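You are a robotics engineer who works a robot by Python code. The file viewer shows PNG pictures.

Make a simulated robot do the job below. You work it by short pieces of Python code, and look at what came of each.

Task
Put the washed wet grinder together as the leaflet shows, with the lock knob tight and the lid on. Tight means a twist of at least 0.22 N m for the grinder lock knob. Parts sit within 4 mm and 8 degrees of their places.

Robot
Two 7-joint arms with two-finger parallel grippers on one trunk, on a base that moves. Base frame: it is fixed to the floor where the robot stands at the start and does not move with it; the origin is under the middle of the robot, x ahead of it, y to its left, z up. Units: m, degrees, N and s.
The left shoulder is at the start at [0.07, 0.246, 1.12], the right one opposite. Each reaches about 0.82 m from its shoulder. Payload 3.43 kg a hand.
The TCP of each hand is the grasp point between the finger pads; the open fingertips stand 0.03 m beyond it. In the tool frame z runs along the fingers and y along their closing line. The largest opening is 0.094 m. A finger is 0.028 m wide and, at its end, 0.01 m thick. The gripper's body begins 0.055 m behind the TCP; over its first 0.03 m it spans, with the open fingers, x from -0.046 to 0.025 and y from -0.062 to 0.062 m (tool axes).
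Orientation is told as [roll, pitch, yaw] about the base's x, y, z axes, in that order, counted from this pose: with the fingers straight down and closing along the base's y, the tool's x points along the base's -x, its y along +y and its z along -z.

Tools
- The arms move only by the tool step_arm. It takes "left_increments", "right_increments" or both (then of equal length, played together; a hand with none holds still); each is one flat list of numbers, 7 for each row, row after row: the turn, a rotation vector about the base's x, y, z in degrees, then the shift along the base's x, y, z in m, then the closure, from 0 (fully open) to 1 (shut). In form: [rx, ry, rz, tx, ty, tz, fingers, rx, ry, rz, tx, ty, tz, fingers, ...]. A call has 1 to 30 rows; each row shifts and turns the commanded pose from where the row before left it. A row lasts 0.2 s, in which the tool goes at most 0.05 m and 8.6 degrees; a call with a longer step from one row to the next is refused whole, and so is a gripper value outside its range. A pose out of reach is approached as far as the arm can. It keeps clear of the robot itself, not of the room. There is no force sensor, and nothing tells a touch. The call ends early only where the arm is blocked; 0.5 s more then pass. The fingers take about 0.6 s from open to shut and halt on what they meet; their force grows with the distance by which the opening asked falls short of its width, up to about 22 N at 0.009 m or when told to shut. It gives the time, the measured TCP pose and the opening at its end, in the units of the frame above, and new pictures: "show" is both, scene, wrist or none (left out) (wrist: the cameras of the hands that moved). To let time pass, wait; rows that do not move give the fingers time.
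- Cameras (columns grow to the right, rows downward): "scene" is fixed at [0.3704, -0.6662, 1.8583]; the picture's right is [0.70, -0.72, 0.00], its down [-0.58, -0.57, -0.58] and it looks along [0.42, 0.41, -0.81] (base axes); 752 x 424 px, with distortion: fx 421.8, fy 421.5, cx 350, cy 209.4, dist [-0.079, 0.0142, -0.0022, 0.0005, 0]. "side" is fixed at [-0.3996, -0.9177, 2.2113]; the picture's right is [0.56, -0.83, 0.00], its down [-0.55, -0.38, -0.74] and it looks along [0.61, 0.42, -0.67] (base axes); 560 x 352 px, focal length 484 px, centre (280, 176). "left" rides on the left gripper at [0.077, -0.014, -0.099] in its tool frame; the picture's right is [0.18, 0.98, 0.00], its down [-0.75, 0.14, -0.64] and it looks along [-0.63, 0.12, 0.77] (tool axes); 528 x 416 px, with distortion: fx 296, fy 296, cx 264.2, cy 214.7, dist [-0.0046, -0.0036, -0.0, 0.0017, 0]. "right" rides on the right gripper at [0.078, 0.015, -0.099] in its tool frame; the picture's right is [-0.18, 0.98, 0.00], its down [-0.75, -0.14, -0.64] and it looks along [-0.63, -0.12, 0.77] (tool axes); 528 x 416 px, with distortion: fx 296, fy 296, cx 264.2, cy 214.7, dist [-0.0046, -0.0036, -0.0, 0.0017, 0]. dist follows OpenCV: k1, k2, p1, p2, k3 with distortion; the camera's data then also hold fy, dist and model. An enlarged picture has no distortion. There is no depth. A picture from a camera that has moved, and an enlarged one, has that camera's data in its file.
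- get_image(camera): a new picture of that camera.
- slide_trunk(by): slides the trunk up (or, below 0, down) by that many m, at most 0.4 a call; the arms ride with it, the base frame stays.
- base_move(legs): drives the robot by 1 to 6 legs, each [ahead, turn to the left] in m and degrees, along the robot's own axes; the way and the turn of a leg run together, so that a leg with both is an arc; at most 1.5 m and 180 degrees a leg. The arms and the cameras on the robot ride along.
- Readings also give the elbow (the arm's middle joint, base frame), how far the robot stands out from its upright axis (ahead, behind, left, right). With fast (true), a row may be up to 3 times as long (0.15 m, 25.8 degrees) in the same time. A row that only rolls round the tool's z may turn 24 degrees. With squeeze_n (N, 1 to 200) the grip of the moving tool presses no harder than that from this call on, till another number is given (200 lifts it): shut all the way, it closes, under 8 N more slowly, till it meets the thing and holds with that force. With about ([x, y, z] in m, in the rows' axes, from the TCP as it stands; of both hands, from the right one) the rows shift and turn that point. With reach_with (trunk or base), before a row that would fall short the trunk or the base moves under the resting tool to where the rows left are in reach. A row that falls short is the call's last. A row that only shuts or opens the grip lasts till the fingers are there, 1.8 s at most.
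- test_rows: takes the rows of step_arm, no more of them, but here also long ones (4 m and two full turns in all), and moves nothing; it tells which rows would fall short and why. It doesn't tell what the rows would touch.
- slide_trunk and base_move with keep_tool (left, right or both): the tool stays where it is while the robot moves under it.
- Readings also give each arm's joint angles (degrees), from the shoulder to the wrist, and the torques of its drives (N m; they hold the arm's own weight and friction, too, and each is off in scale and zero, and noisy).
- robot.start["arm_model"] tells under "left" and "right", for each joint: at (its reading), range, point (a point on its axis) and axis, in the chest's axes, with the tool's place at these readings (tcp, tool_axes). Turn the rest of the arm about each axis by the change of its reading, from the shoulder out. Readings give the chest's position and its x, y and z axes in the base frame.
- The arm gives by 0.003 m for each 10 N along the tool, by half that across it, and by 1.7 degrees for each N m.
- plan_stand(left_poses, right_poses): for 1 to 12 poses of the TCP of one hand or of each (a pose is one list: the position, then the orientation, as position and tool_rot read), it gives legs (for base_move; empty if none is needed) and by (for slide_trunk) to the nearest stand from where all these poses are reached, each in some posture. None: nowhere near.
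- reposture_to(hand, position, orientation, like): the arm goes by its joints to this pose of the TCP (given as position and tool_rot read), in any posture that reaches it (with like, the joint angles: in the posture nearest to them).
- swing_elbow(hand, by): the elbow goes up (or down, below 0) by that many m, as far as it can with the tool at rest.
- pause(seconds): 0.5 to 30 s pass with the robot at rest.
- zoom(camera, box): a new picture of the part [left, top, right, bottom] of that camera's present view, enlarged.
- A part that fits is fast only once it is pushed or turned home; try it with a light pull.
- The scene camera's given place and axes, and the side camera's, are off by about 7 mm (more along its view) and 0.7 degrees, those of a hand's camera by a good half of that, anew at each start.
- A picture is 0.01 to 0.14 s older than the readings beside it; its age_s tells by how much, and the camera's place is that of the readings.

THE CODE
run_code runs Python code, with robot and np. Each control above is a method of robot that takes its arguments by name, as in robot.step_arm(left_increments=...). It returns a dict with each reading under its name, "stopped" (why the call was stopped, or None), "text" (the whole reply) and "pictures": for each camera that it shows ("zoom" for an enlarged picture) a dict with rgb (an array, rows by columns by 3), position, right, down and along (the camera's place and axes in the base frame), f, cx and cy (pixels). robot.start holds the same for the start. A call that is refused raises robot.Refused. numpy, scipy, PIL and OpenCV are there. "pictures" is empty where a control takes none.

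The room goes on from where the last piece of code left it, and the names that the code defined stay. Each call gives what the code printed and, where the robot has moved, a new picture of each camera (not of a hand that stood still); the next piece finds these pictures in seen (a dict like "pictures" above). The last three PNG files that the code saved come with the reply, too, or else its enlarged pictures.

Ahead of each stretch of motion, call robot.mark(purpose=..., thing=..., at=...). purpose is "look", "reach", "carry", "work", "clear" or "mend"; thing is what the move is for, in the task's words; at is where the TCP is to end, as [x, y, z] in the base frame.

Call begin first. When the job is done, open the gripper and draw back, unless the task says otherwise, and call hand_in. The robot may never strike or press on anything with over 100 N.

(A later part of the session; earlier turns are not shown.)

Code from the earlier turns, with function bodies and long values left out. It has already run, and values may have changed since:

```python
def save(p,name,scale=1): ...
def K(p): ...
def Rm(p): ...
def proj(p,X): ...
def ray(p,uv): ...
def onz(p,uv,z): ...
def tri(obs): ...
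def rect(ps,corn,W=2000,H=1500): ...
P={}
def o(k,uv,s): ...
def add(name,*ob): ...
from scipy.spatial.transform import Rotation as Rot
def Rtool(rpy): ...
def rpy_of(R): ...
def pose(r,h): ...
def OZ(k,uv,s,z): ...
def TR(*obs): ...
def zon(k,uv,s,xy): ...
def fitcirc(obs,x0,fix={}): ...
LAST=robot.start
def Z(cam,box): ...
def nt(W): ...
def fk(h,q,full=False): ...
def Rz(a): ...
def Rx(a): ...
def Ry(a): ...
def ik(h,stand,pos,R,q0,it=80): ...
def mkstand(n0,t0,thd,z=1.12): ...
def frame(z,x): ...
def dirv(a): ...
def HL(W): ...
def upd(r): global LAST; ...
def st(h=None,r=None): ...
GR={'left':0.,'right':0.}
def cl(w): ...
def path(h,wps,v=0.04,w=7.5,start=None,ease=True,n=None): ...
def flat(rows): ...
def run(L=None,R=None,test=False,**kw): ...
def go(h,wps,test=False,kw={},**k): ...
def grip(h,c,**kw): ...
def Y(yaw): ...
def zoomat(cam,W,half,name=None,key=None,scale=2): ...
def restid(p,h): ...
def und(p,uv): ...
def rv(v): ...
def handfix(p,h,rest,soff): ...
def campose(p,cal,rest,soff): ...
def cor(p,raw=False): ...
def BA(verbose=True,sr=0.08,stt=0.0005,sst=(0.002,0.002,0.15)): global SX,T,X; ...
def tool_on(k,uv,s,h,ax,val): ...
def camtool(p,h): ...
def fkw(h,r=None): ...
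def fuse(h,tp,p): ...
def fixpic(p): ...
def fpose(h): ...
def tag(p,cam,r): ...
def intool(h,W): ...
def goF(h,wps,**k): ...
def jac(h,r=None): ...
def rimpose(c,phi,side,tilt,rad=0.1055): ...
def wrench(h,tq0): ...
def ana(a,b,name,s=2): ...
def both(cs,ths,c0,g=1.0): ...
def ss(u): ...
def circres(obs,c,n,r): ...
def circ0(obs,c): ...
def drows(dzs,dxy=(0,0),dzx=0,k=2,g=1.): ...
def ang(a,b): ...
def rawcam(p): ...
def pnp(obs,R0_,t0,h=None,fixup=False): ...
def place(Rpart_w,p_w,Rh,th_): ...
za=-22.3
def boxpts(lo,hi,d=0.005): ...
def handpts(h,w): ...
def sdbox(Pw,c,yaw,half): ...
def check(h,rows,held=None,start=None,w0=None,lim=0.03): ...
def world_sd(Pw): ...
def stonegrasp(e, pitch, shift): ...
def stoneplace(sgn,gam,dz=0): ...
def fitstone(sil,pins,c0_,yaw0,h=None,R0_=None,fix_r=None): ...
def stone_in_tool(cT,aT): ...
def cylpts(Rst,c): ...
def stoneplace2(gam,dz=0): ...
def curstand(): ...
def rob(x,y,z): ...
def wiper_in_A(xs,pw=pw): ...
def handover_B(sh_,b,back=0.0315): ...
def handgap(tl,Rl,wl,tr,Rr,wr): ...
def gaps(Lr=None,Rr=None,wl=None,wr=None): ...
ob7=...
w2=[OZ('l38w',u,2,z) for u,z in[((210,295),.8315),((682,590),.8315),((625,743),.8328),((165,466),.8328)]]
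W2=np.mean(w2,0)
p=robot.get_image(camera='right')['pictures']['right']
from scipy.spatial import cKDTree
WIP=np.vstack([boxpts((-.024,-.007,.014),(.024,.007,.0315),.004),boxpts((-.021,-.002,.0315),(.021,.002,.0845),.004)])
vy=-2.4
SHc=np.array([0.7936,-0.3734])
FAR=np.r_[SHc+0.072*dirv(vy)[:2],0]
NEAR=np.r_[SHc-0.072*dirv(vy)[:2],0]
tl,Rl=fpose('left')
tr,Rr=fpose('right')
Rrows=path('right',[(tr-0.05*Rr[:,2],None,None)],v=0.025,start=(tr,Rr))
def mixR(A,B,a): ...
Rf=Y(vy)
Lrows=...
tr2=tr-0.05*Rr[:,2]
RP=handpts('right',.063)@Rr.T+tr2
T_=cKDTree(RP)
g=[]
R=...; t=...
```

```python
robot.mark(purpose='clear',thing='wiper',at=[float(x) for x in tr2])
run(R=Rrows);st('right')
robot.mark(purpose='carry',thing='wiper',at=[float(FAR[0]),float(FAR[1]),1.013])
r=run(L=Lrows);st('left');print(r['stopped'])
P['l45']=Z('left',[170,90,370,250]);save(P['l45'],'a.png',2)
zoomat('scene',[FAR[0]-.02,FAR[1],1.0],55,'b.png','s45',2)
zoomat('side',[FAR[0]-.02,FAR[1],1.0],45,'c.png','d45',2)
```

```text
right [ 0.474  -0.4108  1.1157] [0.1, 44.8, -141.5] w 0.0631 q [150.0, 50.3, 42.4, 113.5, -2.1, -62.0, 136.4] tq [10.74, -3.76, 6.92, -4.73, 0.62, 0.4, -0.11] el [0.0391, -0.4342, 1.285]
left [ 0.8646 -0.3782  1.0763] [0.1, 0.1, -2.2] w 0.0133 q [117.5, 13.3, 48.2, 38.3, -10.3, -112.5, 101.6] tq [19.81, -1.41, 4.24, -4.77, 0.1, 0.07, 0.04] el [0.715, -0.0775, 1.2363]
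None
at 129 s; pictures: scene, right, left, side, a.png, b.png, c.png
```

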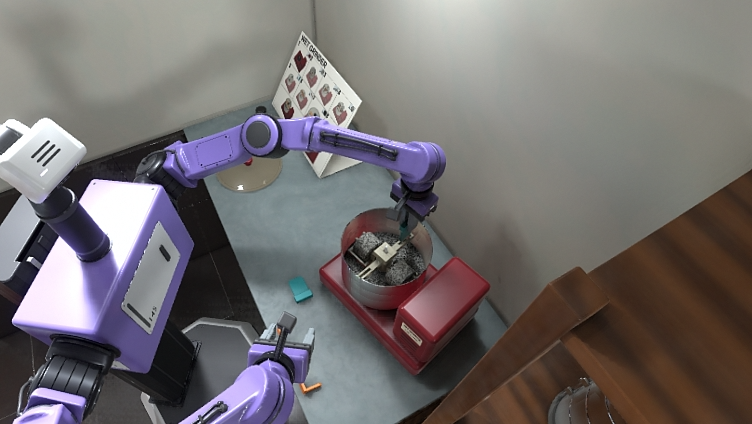

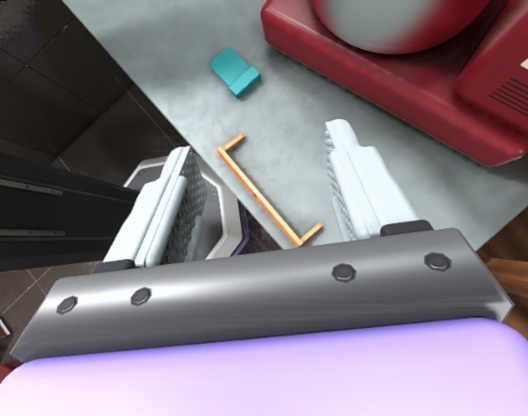

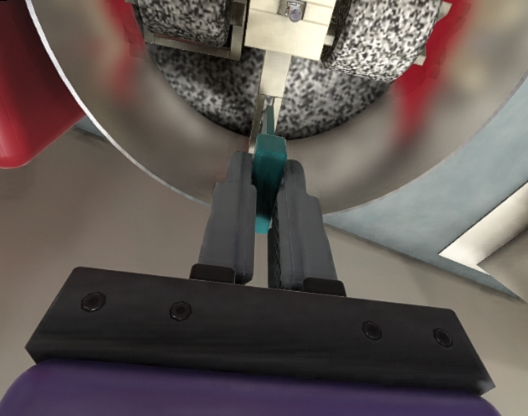

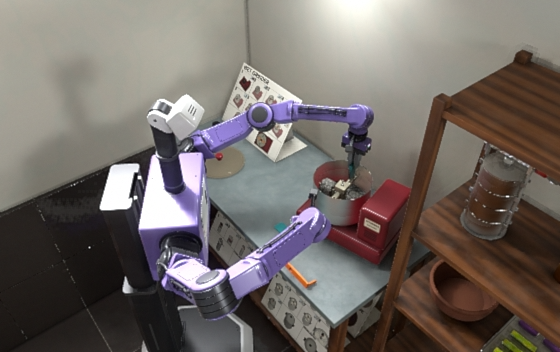

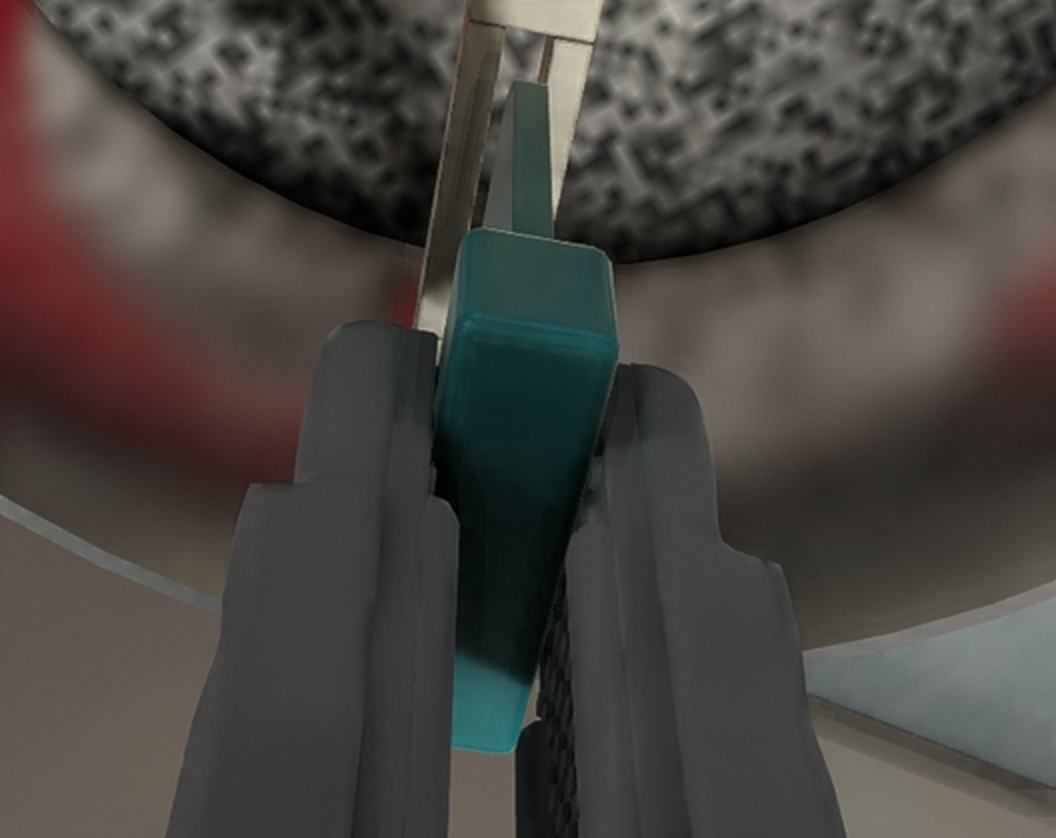

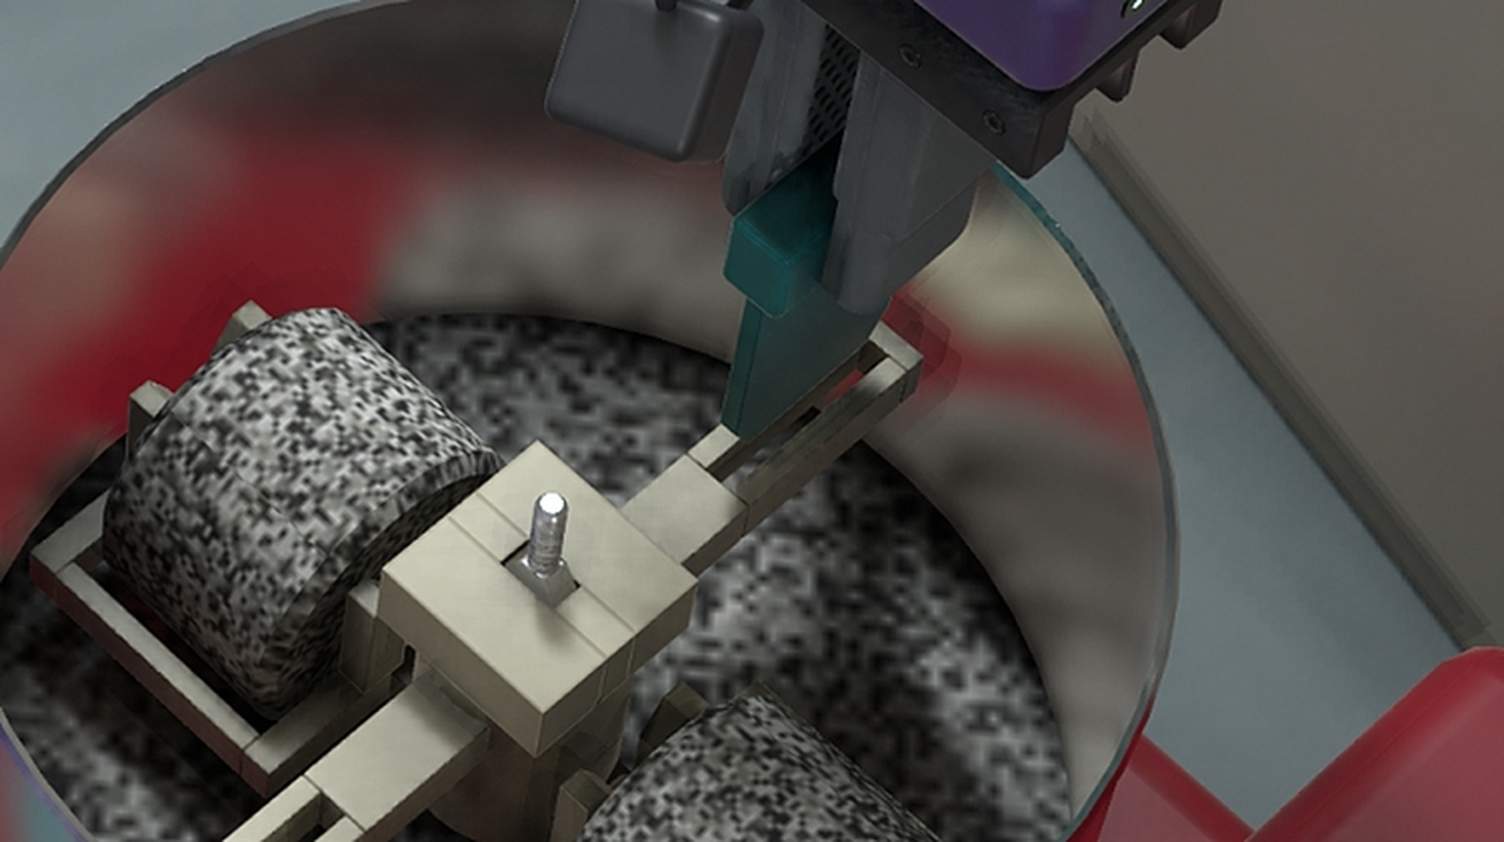

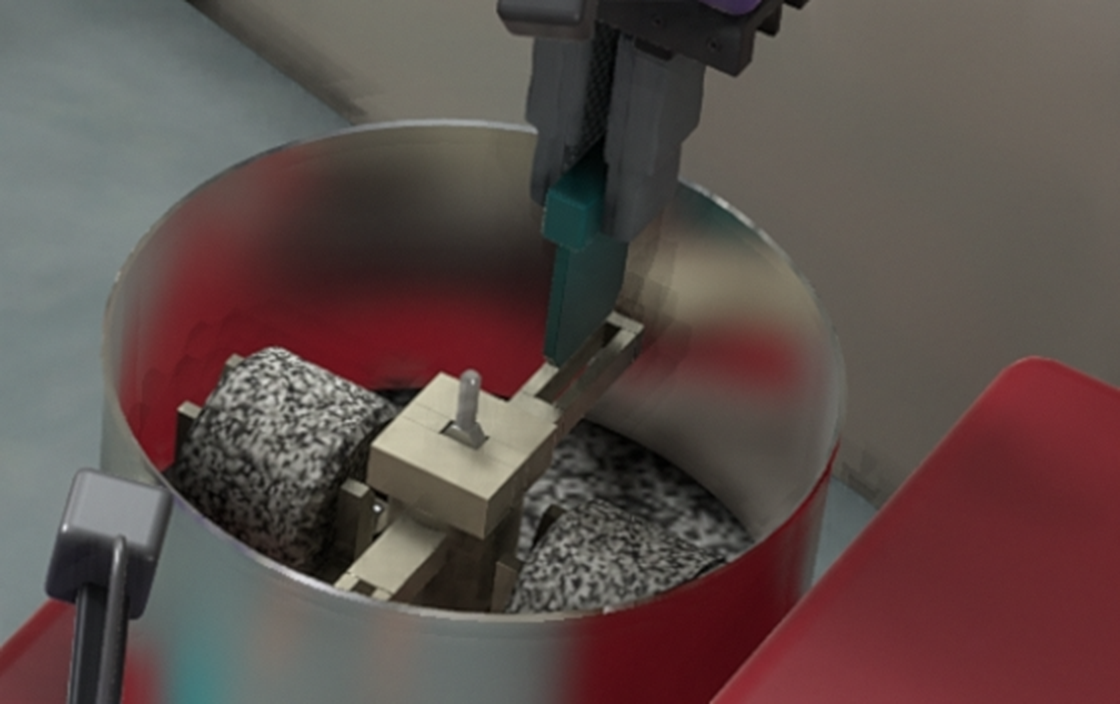

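```python
P['l45b']=Z('left',[225,70,315,141]);save(P['l45b'],'a.png',2)
P['l45c']=Z('left',[190,0,370,142]);save(P['l45c'],'b.png',2)
zoomat('scene',[FAR[0],FAR[1],0.995],25,'c.png','s45b',2)
ana('l44','l45','d.png') if False else None
```

```text
at 129 s; pictures: a.png, b.png, c.png
```

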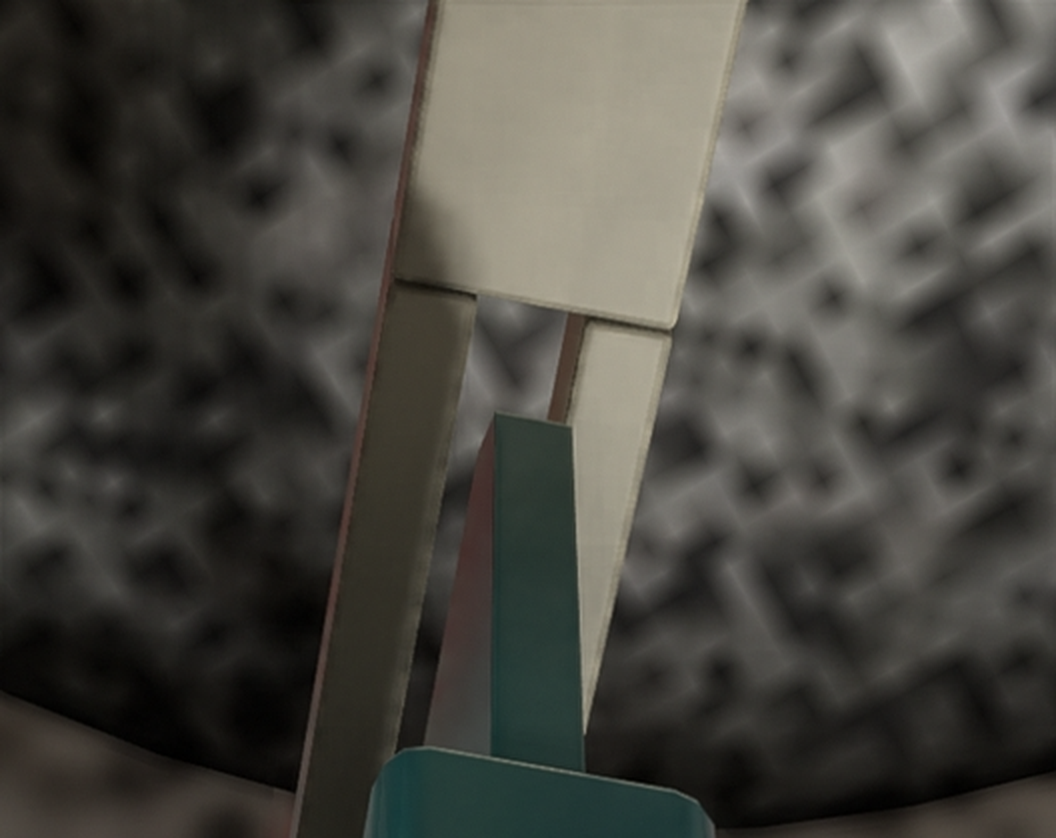

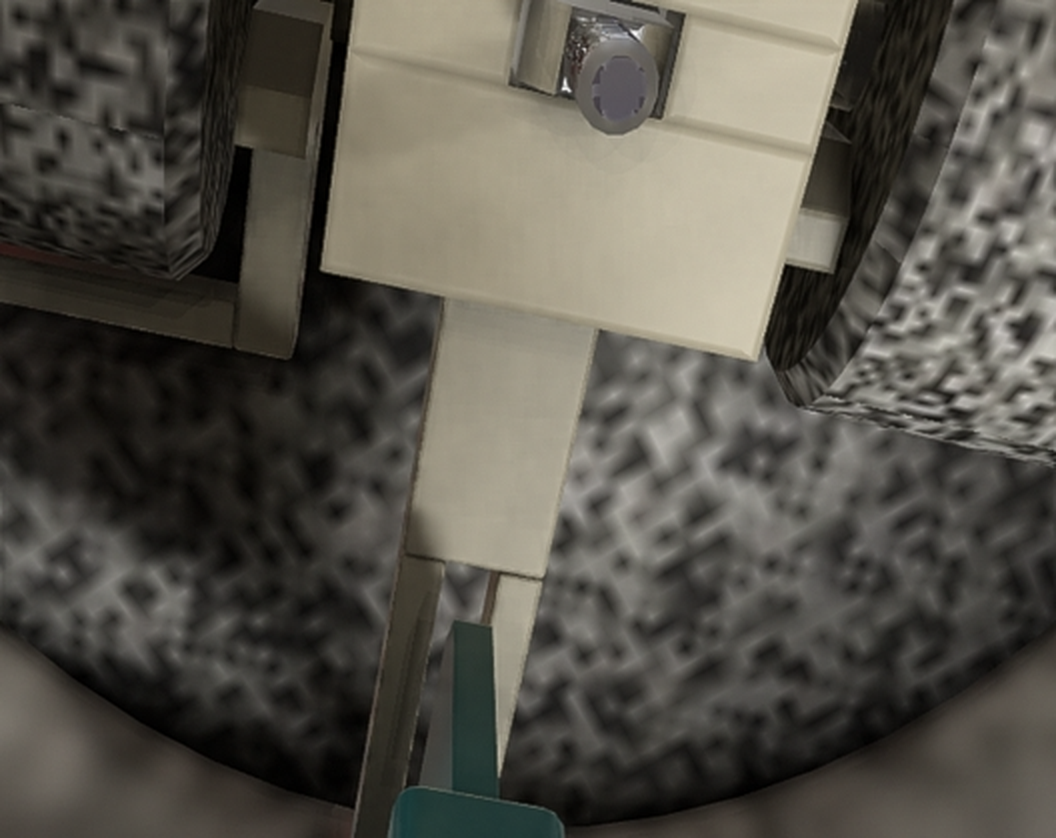

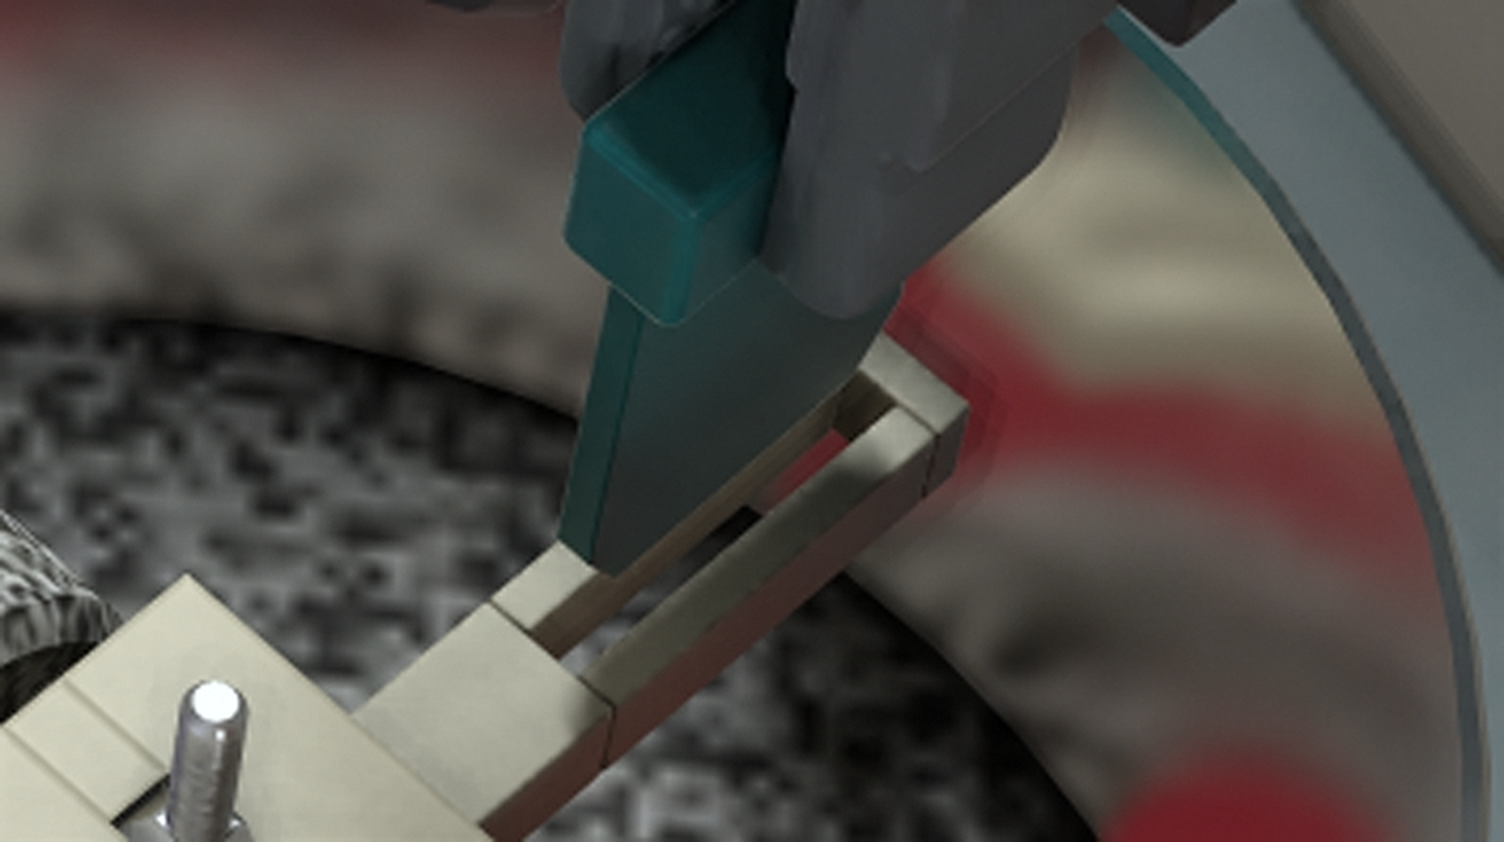

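```python
pp={'armL':(('l45b',(394,279)),('s45b',(613,707))),'armR':(('l45b',(677,331)),('s45b',(490,599))),
'slotL':(('l45b',(476,293)),('s45b',(579,675))),'slotR':(('l45b',(586,316)),('s45b',(529,634))),
'blL':(('l45b',(496,413)),('s45b',(592,567))),'blR':(('l45b',(572,427)),('s45b',(559,539))),
'blkR':(('l45c',(757,361)),('s45b',(188,573))),'blkL':(('l45c',(321,271)),('s45',(698,578))),'top':(('l45c',(618,89)),('s45b',(216,701)))}
for k,(a,b) in pp.items():
    r=TR(o(*a,2),o(*b,2));print(k,r,intool('left',r[0]).round(1))
zt=(fpose('left')[0][2]-0.9817)*1000;print(zt,fpose('left')[0],rpy_of(fpose('left')[1]))
for uv in[(394,279),(677,331),(476,293),(586,316),(398,750),(302,800),(586,730),(440,3),(745,3)]: print(uv,tool_on('l45b',uv,2,'left',2,zt).round(1))
for uv in[(496,413),(572,427),(491,755),(583,770)]: print('blade',uv,tool_on('l45b',uv,2,'left',0,20.8).round(1))
for uv in[(861,367),(899,403),(529,634),(579,675),(970,404),(936,434)]: w=OZ('s45b',uv,2,0.9817);print(uv,w,intool('left',w).round(1))
```

```text
armL (array([ 0.8423, -0.3836,  0.982 ]), [0.00036989722885484664, 0.0003698972288547402]) [21.7 -6.9 95.2]
armR (array([ 0.8432, -0.3679,  0.9815]), [0.00014775718317004355, 0.00014775718317011085]) [21.5  8.9 95.7]
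slotL (array([ 0.8425, -0.3792,  0.9821]), [0.00021296544308280872, 0.00021296544308285227]) [21.7 -2.4 95.1]
slotR (array([ 0.843 , -0.3729,  0.9814]), [0.0002796755096142829, 0.0002796755096143204]) [21.4  3.8 95.8]
blL (array([ 0.8429, -0.3782,  0.9991]), [0.0002591563914277139, 0.00025915639142743714]) [21.4 -1.4 78.1]
blR (array([ 0.8429, -0.3742,  0.9993]), [0.000281375627439959, 0.00028137562743984275]) [21.5  2.6 77.9]
blkR (array([ 0.8144, -0.3547,  1.0036]), [0.0003202193202785537, 0.00032021932027846294]) [50.8 21.1 73.7]
blkL (array([ 0.8125, -0.3945,  1.0048]), [0.0005285765186158317, 0.0005285765186158871]) [ 51.2 -18.8  72.4]
top (array([ 0.794 , -0.3739,  1.028 ]), [0.00045722433348747803, 0.0004572243334874877]) [70.5  1.1 49.4]
95.4698381336585 [ 0.8645 -0.3777  1.0772] [ 0.0847  0.1343 -2.1561]
(394, 279) [21.3 -7.1 95.5]
(677, 331) [21.4  8.7 95.5]
(476, 293) [21.4 -2.5 95.5]
(586, 316) [21.3  3.6 95.5]
(398, 750) [-5.4 -2.2 95.5]
(302, 800) [-9.6 -7.4 95.5]
(586, 730) [-2.2  8.5 95.5]
(440, 3) [35.5 -7.1 95.5]
(745, 3) [38.4  8.5 95.5]
blade (496, 413) [20.8 -1.4 79.2]
blade (572, 427) [20.8  2.5 79.3]
blade (491, 755) [20.8 -2.  38.2]
blade (583, 770) [20.8  2.  38.3]
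(861, 367) [ 0.8863 -0.3758  0.9817] [-21.9   2.6  95.4]
(899, 403) [ 0.8857 -0.3808  0.9817] [-21.5  -2.4  95.4]
(529, 634) [ 0.8426 -0.3729  0.9817] [21.8  3.9 95.5]
(579, 675) [ 0.8425 -0.3789  0.9817] [21.7 -2.2 95.5]
(970, 404) [ 0.8902 -0.3855  0.9817] [-26.2  -7.   95.4]
(936, 434) [ 0.8855 -0.3854  0.9817] [-21.5  -7.   95.4]
at 129 s; pictures: none, as the robot has not moved
```

```python
tq0=np.array(LAST['left_joint torques'])
run(L=drows([-.004,-.006,-.006,-.005],dxy=(0.0003,0.0001)));st('left')
print(fpose('left')[0],wrench('left',tq0))
P['l46']=Z('left',[170,90,370,250]);ana('l45','l46','a.png')
zoomat('scene',[FAR[0],FAR[1],0.995],25,'c.png','s46b',2)
```

```text
left [ 0.8654 -0.378   1.0554] [0.1, 0.1, -2.2] w 0.0133 q [117.1, 14.7, 47.1, 42.2, -12.5, -107.7, 100.3] tq [19.29, -2.23, 4.28, -5.22, 0.28, -0.05, 0.04] el [0.7183, -0.0735, 1.2334]
[ 0.8654 -0.3779  1.0556] (array([ 0.7725, -2.6033, -0.9472]), np.float64(-0.47914326746982216))
at 130 s; pictures: scene, left, side, a.png, c.png
```

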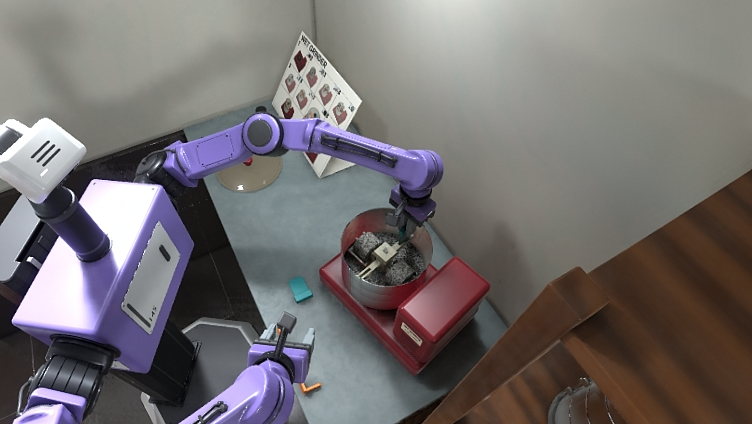

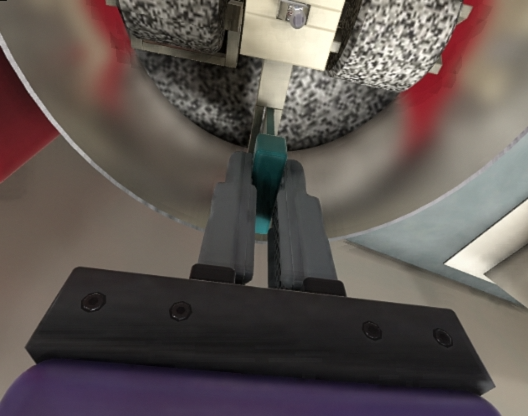

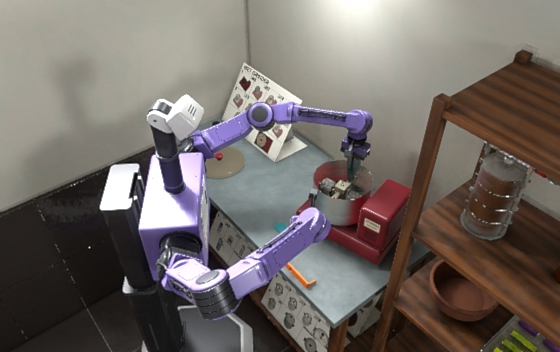

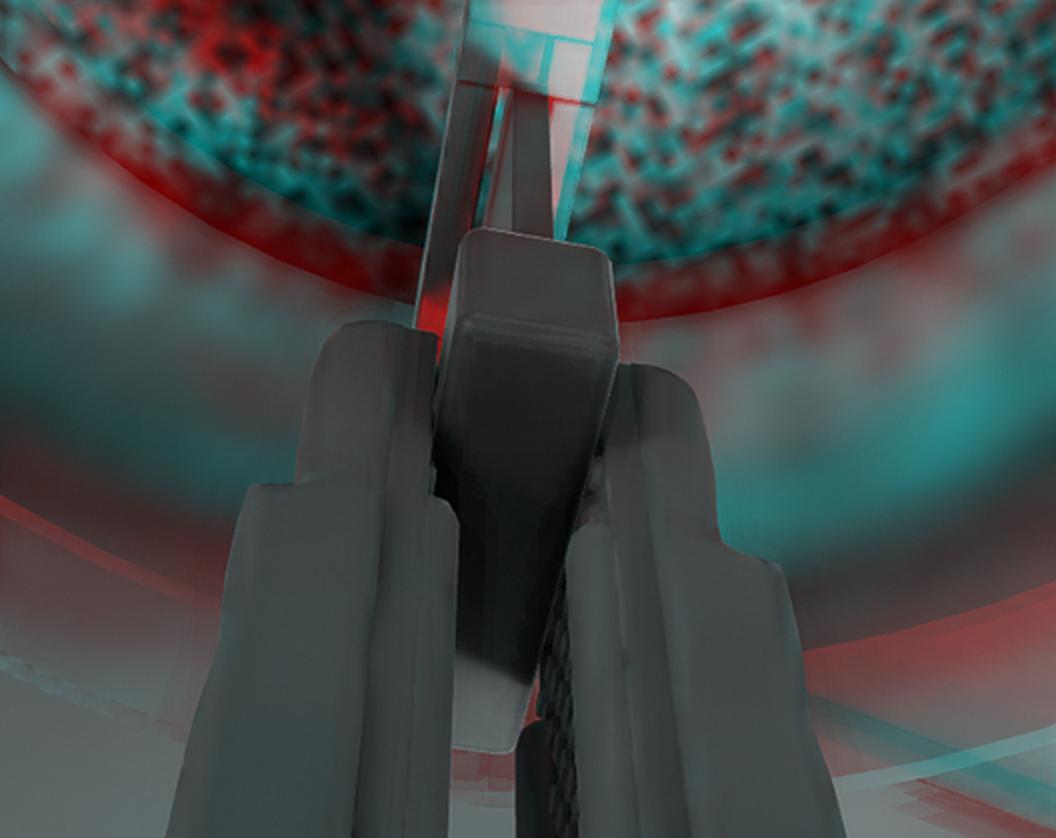

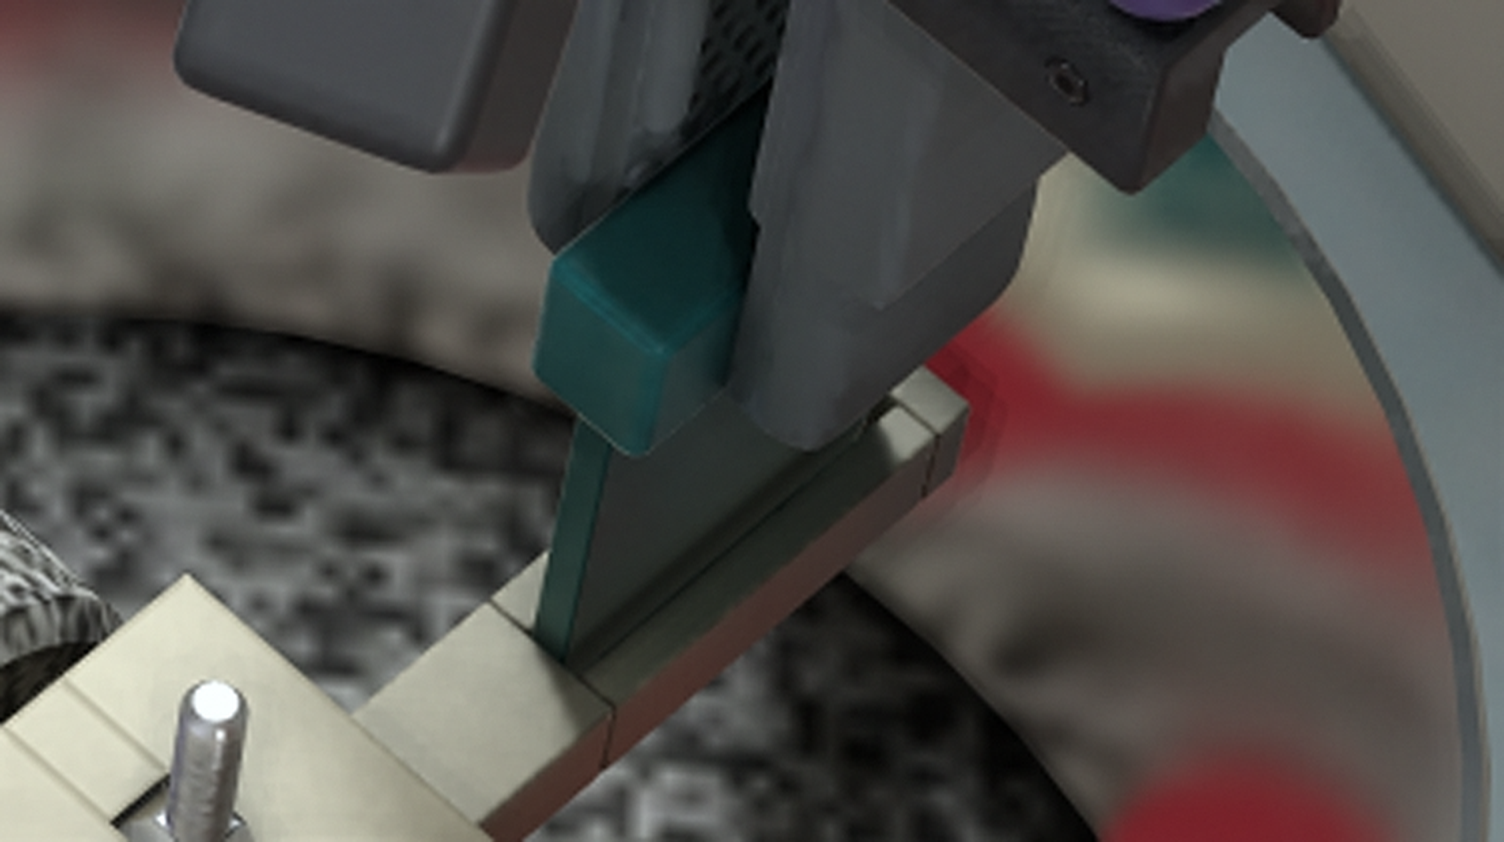

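```python
rows=drows([-.007,-.011,-.011,-.008,-.004,-.0018],dxy=(0.0,0.0002))
check('left',rows,w0=.0133)
tq0=np.array(LAST['left_joint torques'])
r=run(L=rows);st('left');print(r['stopped'])
print(fpose('left')[0],wrench('left',tq0))
P['l47']=Z('left',[170,90,370,250]);ana('l45','l47','a.png')
zoomat('scene',[FAR[0],FAR[1],0.995],25,'c.png','s47b',2)
```

```text
left clearance mm: {'drum': (16.1, 5), 'arms': (0.6, 5)}
left [ 0.865  -0.3791  1.0126] [0.0, 0.2, -2.2] w 0.0133 q [115.1, 15.9, 45.2, 46.3, -15.9, -100.1, 97.9] tq [18.25, -1.72, 4.14, -4.26, 0.22, -0.02, 0.02] el [0.7256, -0.0714, 1.2222]
None
[ 0.8653 -0.3784  1.0133] (array([-1.0639,  2.0086, -1.3723]), np.float64(-1.9662526162172833))
at 132 s; pictures: scene, left, side, a.png, c.png
```

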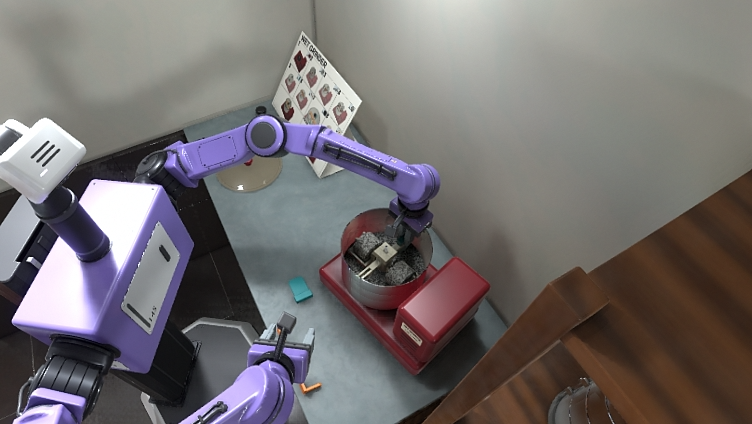

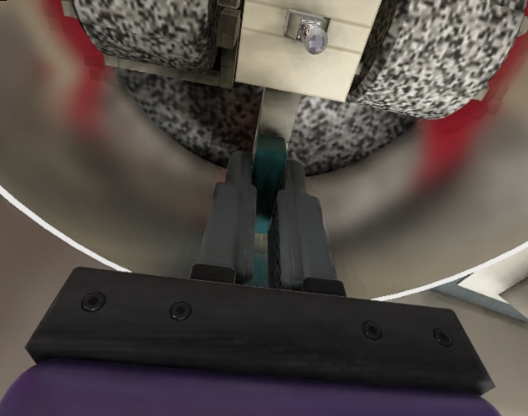

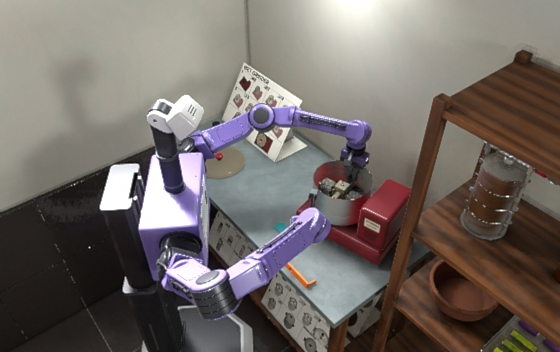

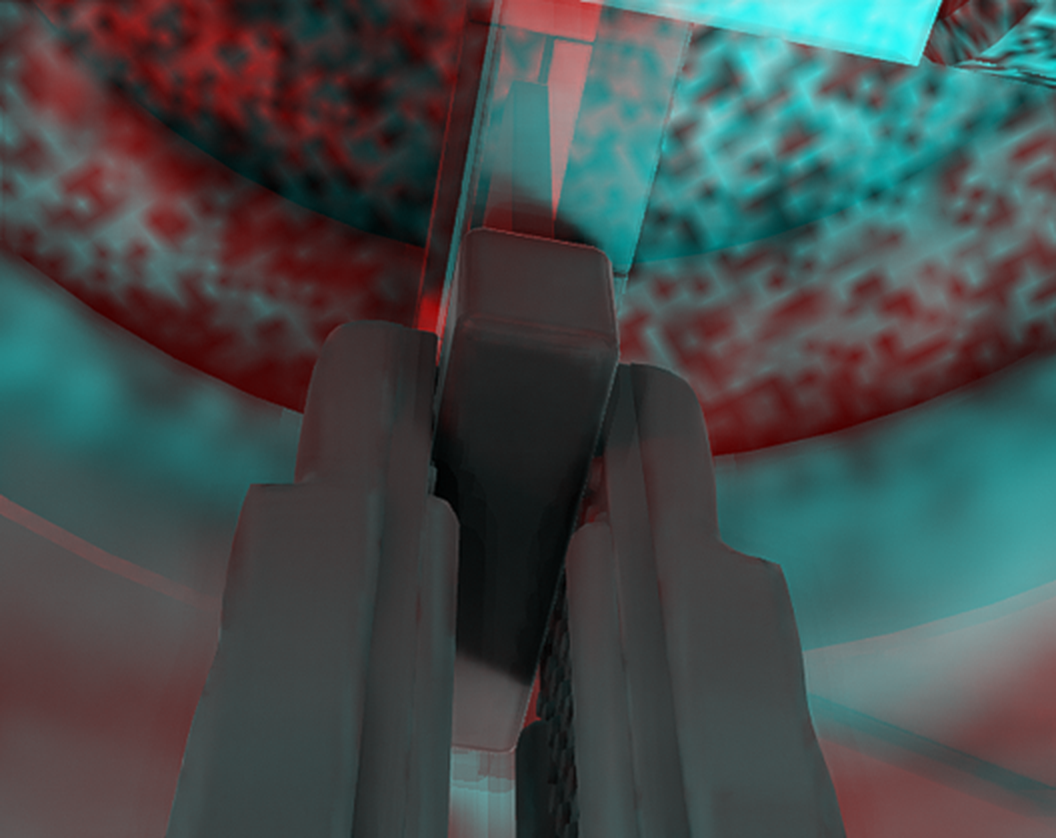

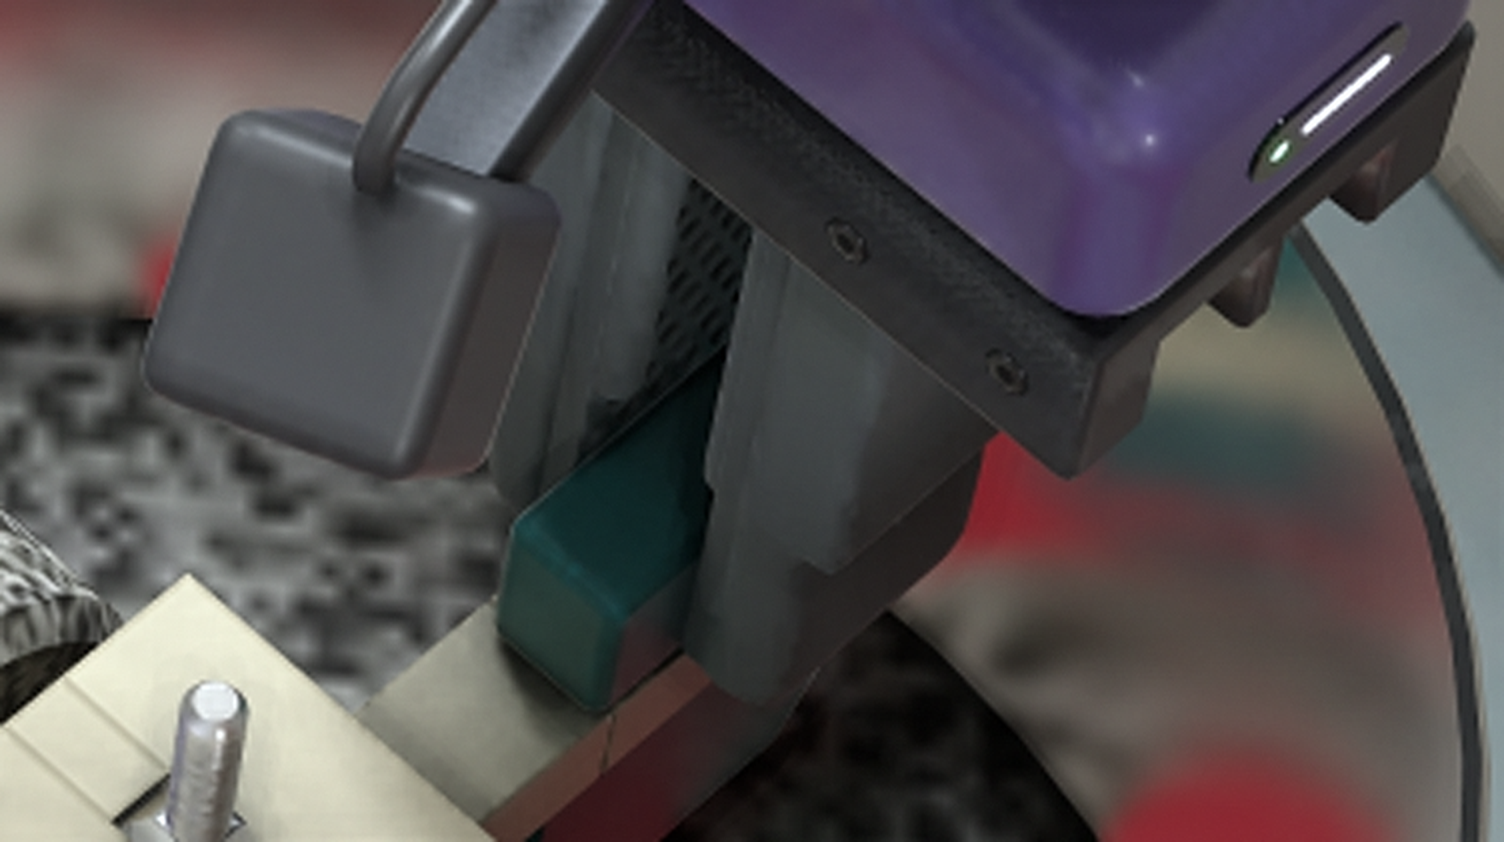

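```python
robot.mark(purpose='work',thing='wiper',at=[0.8653,-0.3784,1.0115])
tq0=np.array(LAST['left_joint torques'])
r=run(L=drows([-.001,-.001]));st('left');print(r['stopped'])
print(fpose('left')[0],wrench('left',tq0))
P['l48']=Z('left',[170,90,370,250]);ana('l47','l48','a.png')
zoomat('scene',[FAR[0],FAR[1],0.995],25,None,'s48b',2);ana('s47b','s48b','c.png')
```

```text
left [ 0.8653 -0.3781  1.0126] [-0.1, 0.2, -2.2] w 0.0132 q [115.0, 15.9, 45.2, 46.2, -15.9, -100.0, 97.8] tq [17.22, -2.83, 3.98, -4.01, 0.39, -0.06, 0.0] el [0.7256, -0.0714, 1.2222]
None
[ 0.8655 -0.378   1.0127] (array([-0.3579, -1.8497, -1.969 ]), np.float64(-1.6203682950821714))
at 132 s; pictures: scene, side, a.png, c.png
```

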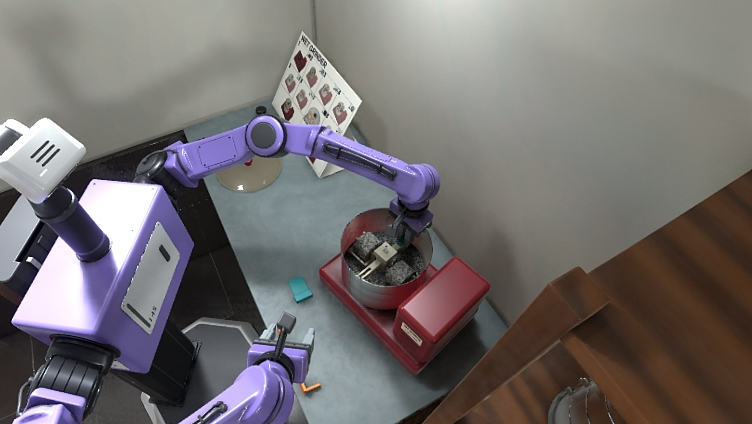

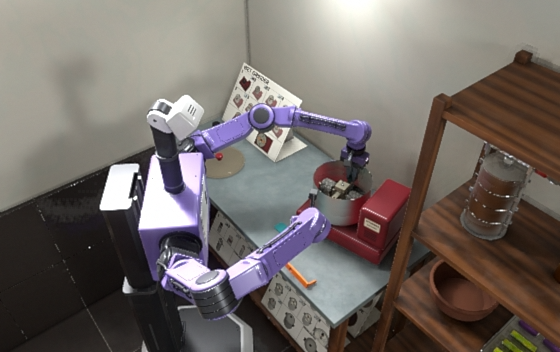

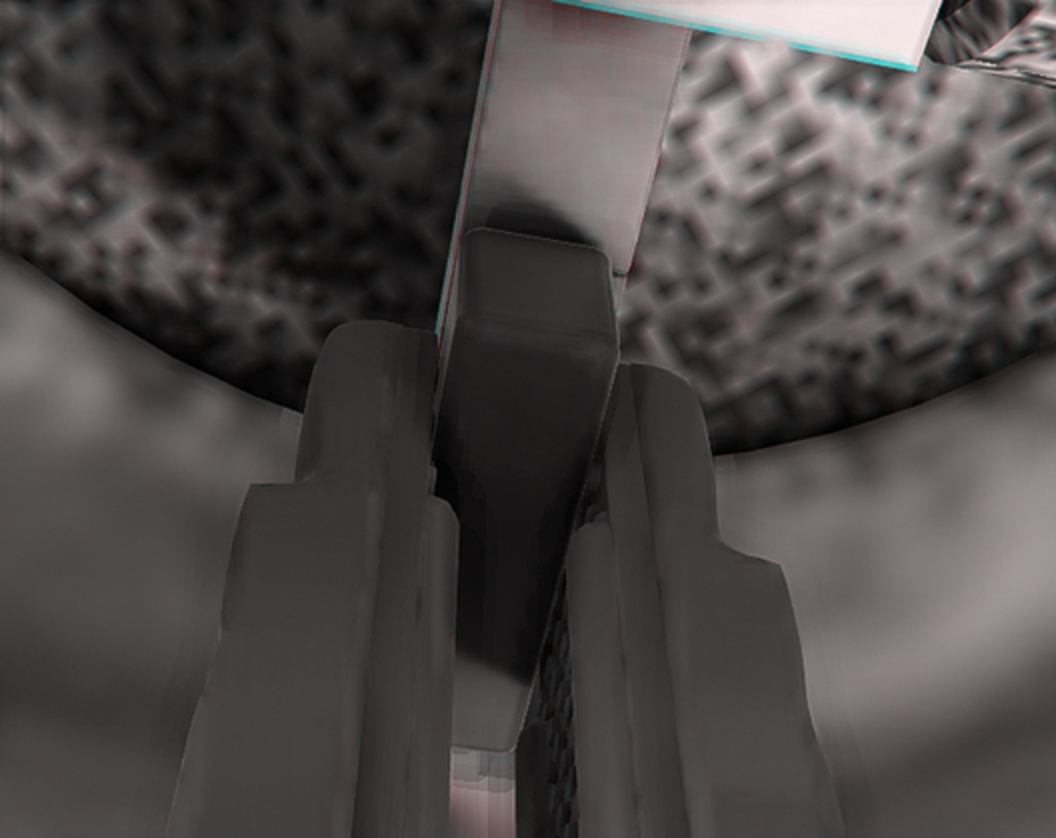

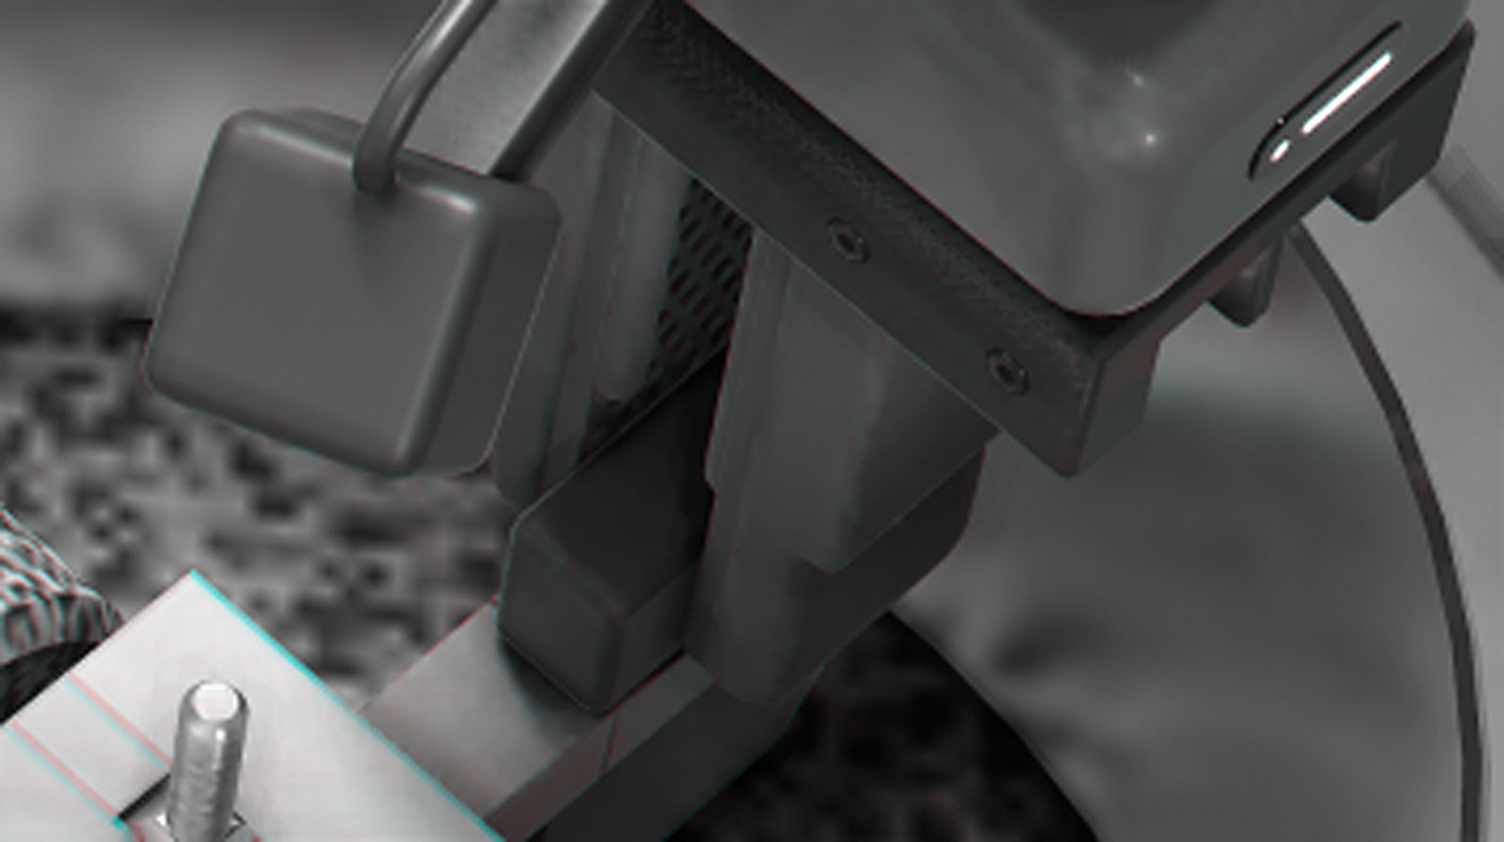

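```python
tl,Rl=fpose('left')
c34=cl(.034)
rows=[[0,0,0,0,0,.001,c34]]+[[0,0,0,0,0,0.002,c34]]
GR['left']=c34
rows+=path('left',[(tl+[0,0,.035],None,None),([0.83,-0.345,1.10],Y(-8),None)],v=0.03,start=(tl+[0,0,.003],Rl))
GR['left']=1.0
check('left',rows,start=(tl,Rl),w0=.0133);run(L=rows,test=True)
robot.mark(purpose='clear',thing='wiper',at=[0.83,-0.345,1.10])
r=run(L=rows);st('left');print(r['stopped'])
zoomat('scene',[SHc[0],SHc[1],0.995],50,'a.png','s49',2)
zoomat('scene',[0.622,-0.235,0.826],22,'b.png','s49w',2)
zoomat('right',[0.622,-0.235,0.826],45,'c.png','r49w',2)
```

```text
left clearance mm: {'drum': (12.6, 0), 'arms': (1.6, 0)}
7 rows: every row is in reach
left [ 0.829 -0.344  1.098] [0.1, -0.2, -7.9] w 0.0343 q [128.6, 22.2, 47.4, 61.5, -13.6, -106.7, 102.0] tq [18.01, -2.59, 5.25, -5.52, 0.23, -0.01, 0.11] el [0.7272, -0.0242, 1.2808]
None
at 134 s; pictures: scene, left, side, a.png, b.png, c.png
```

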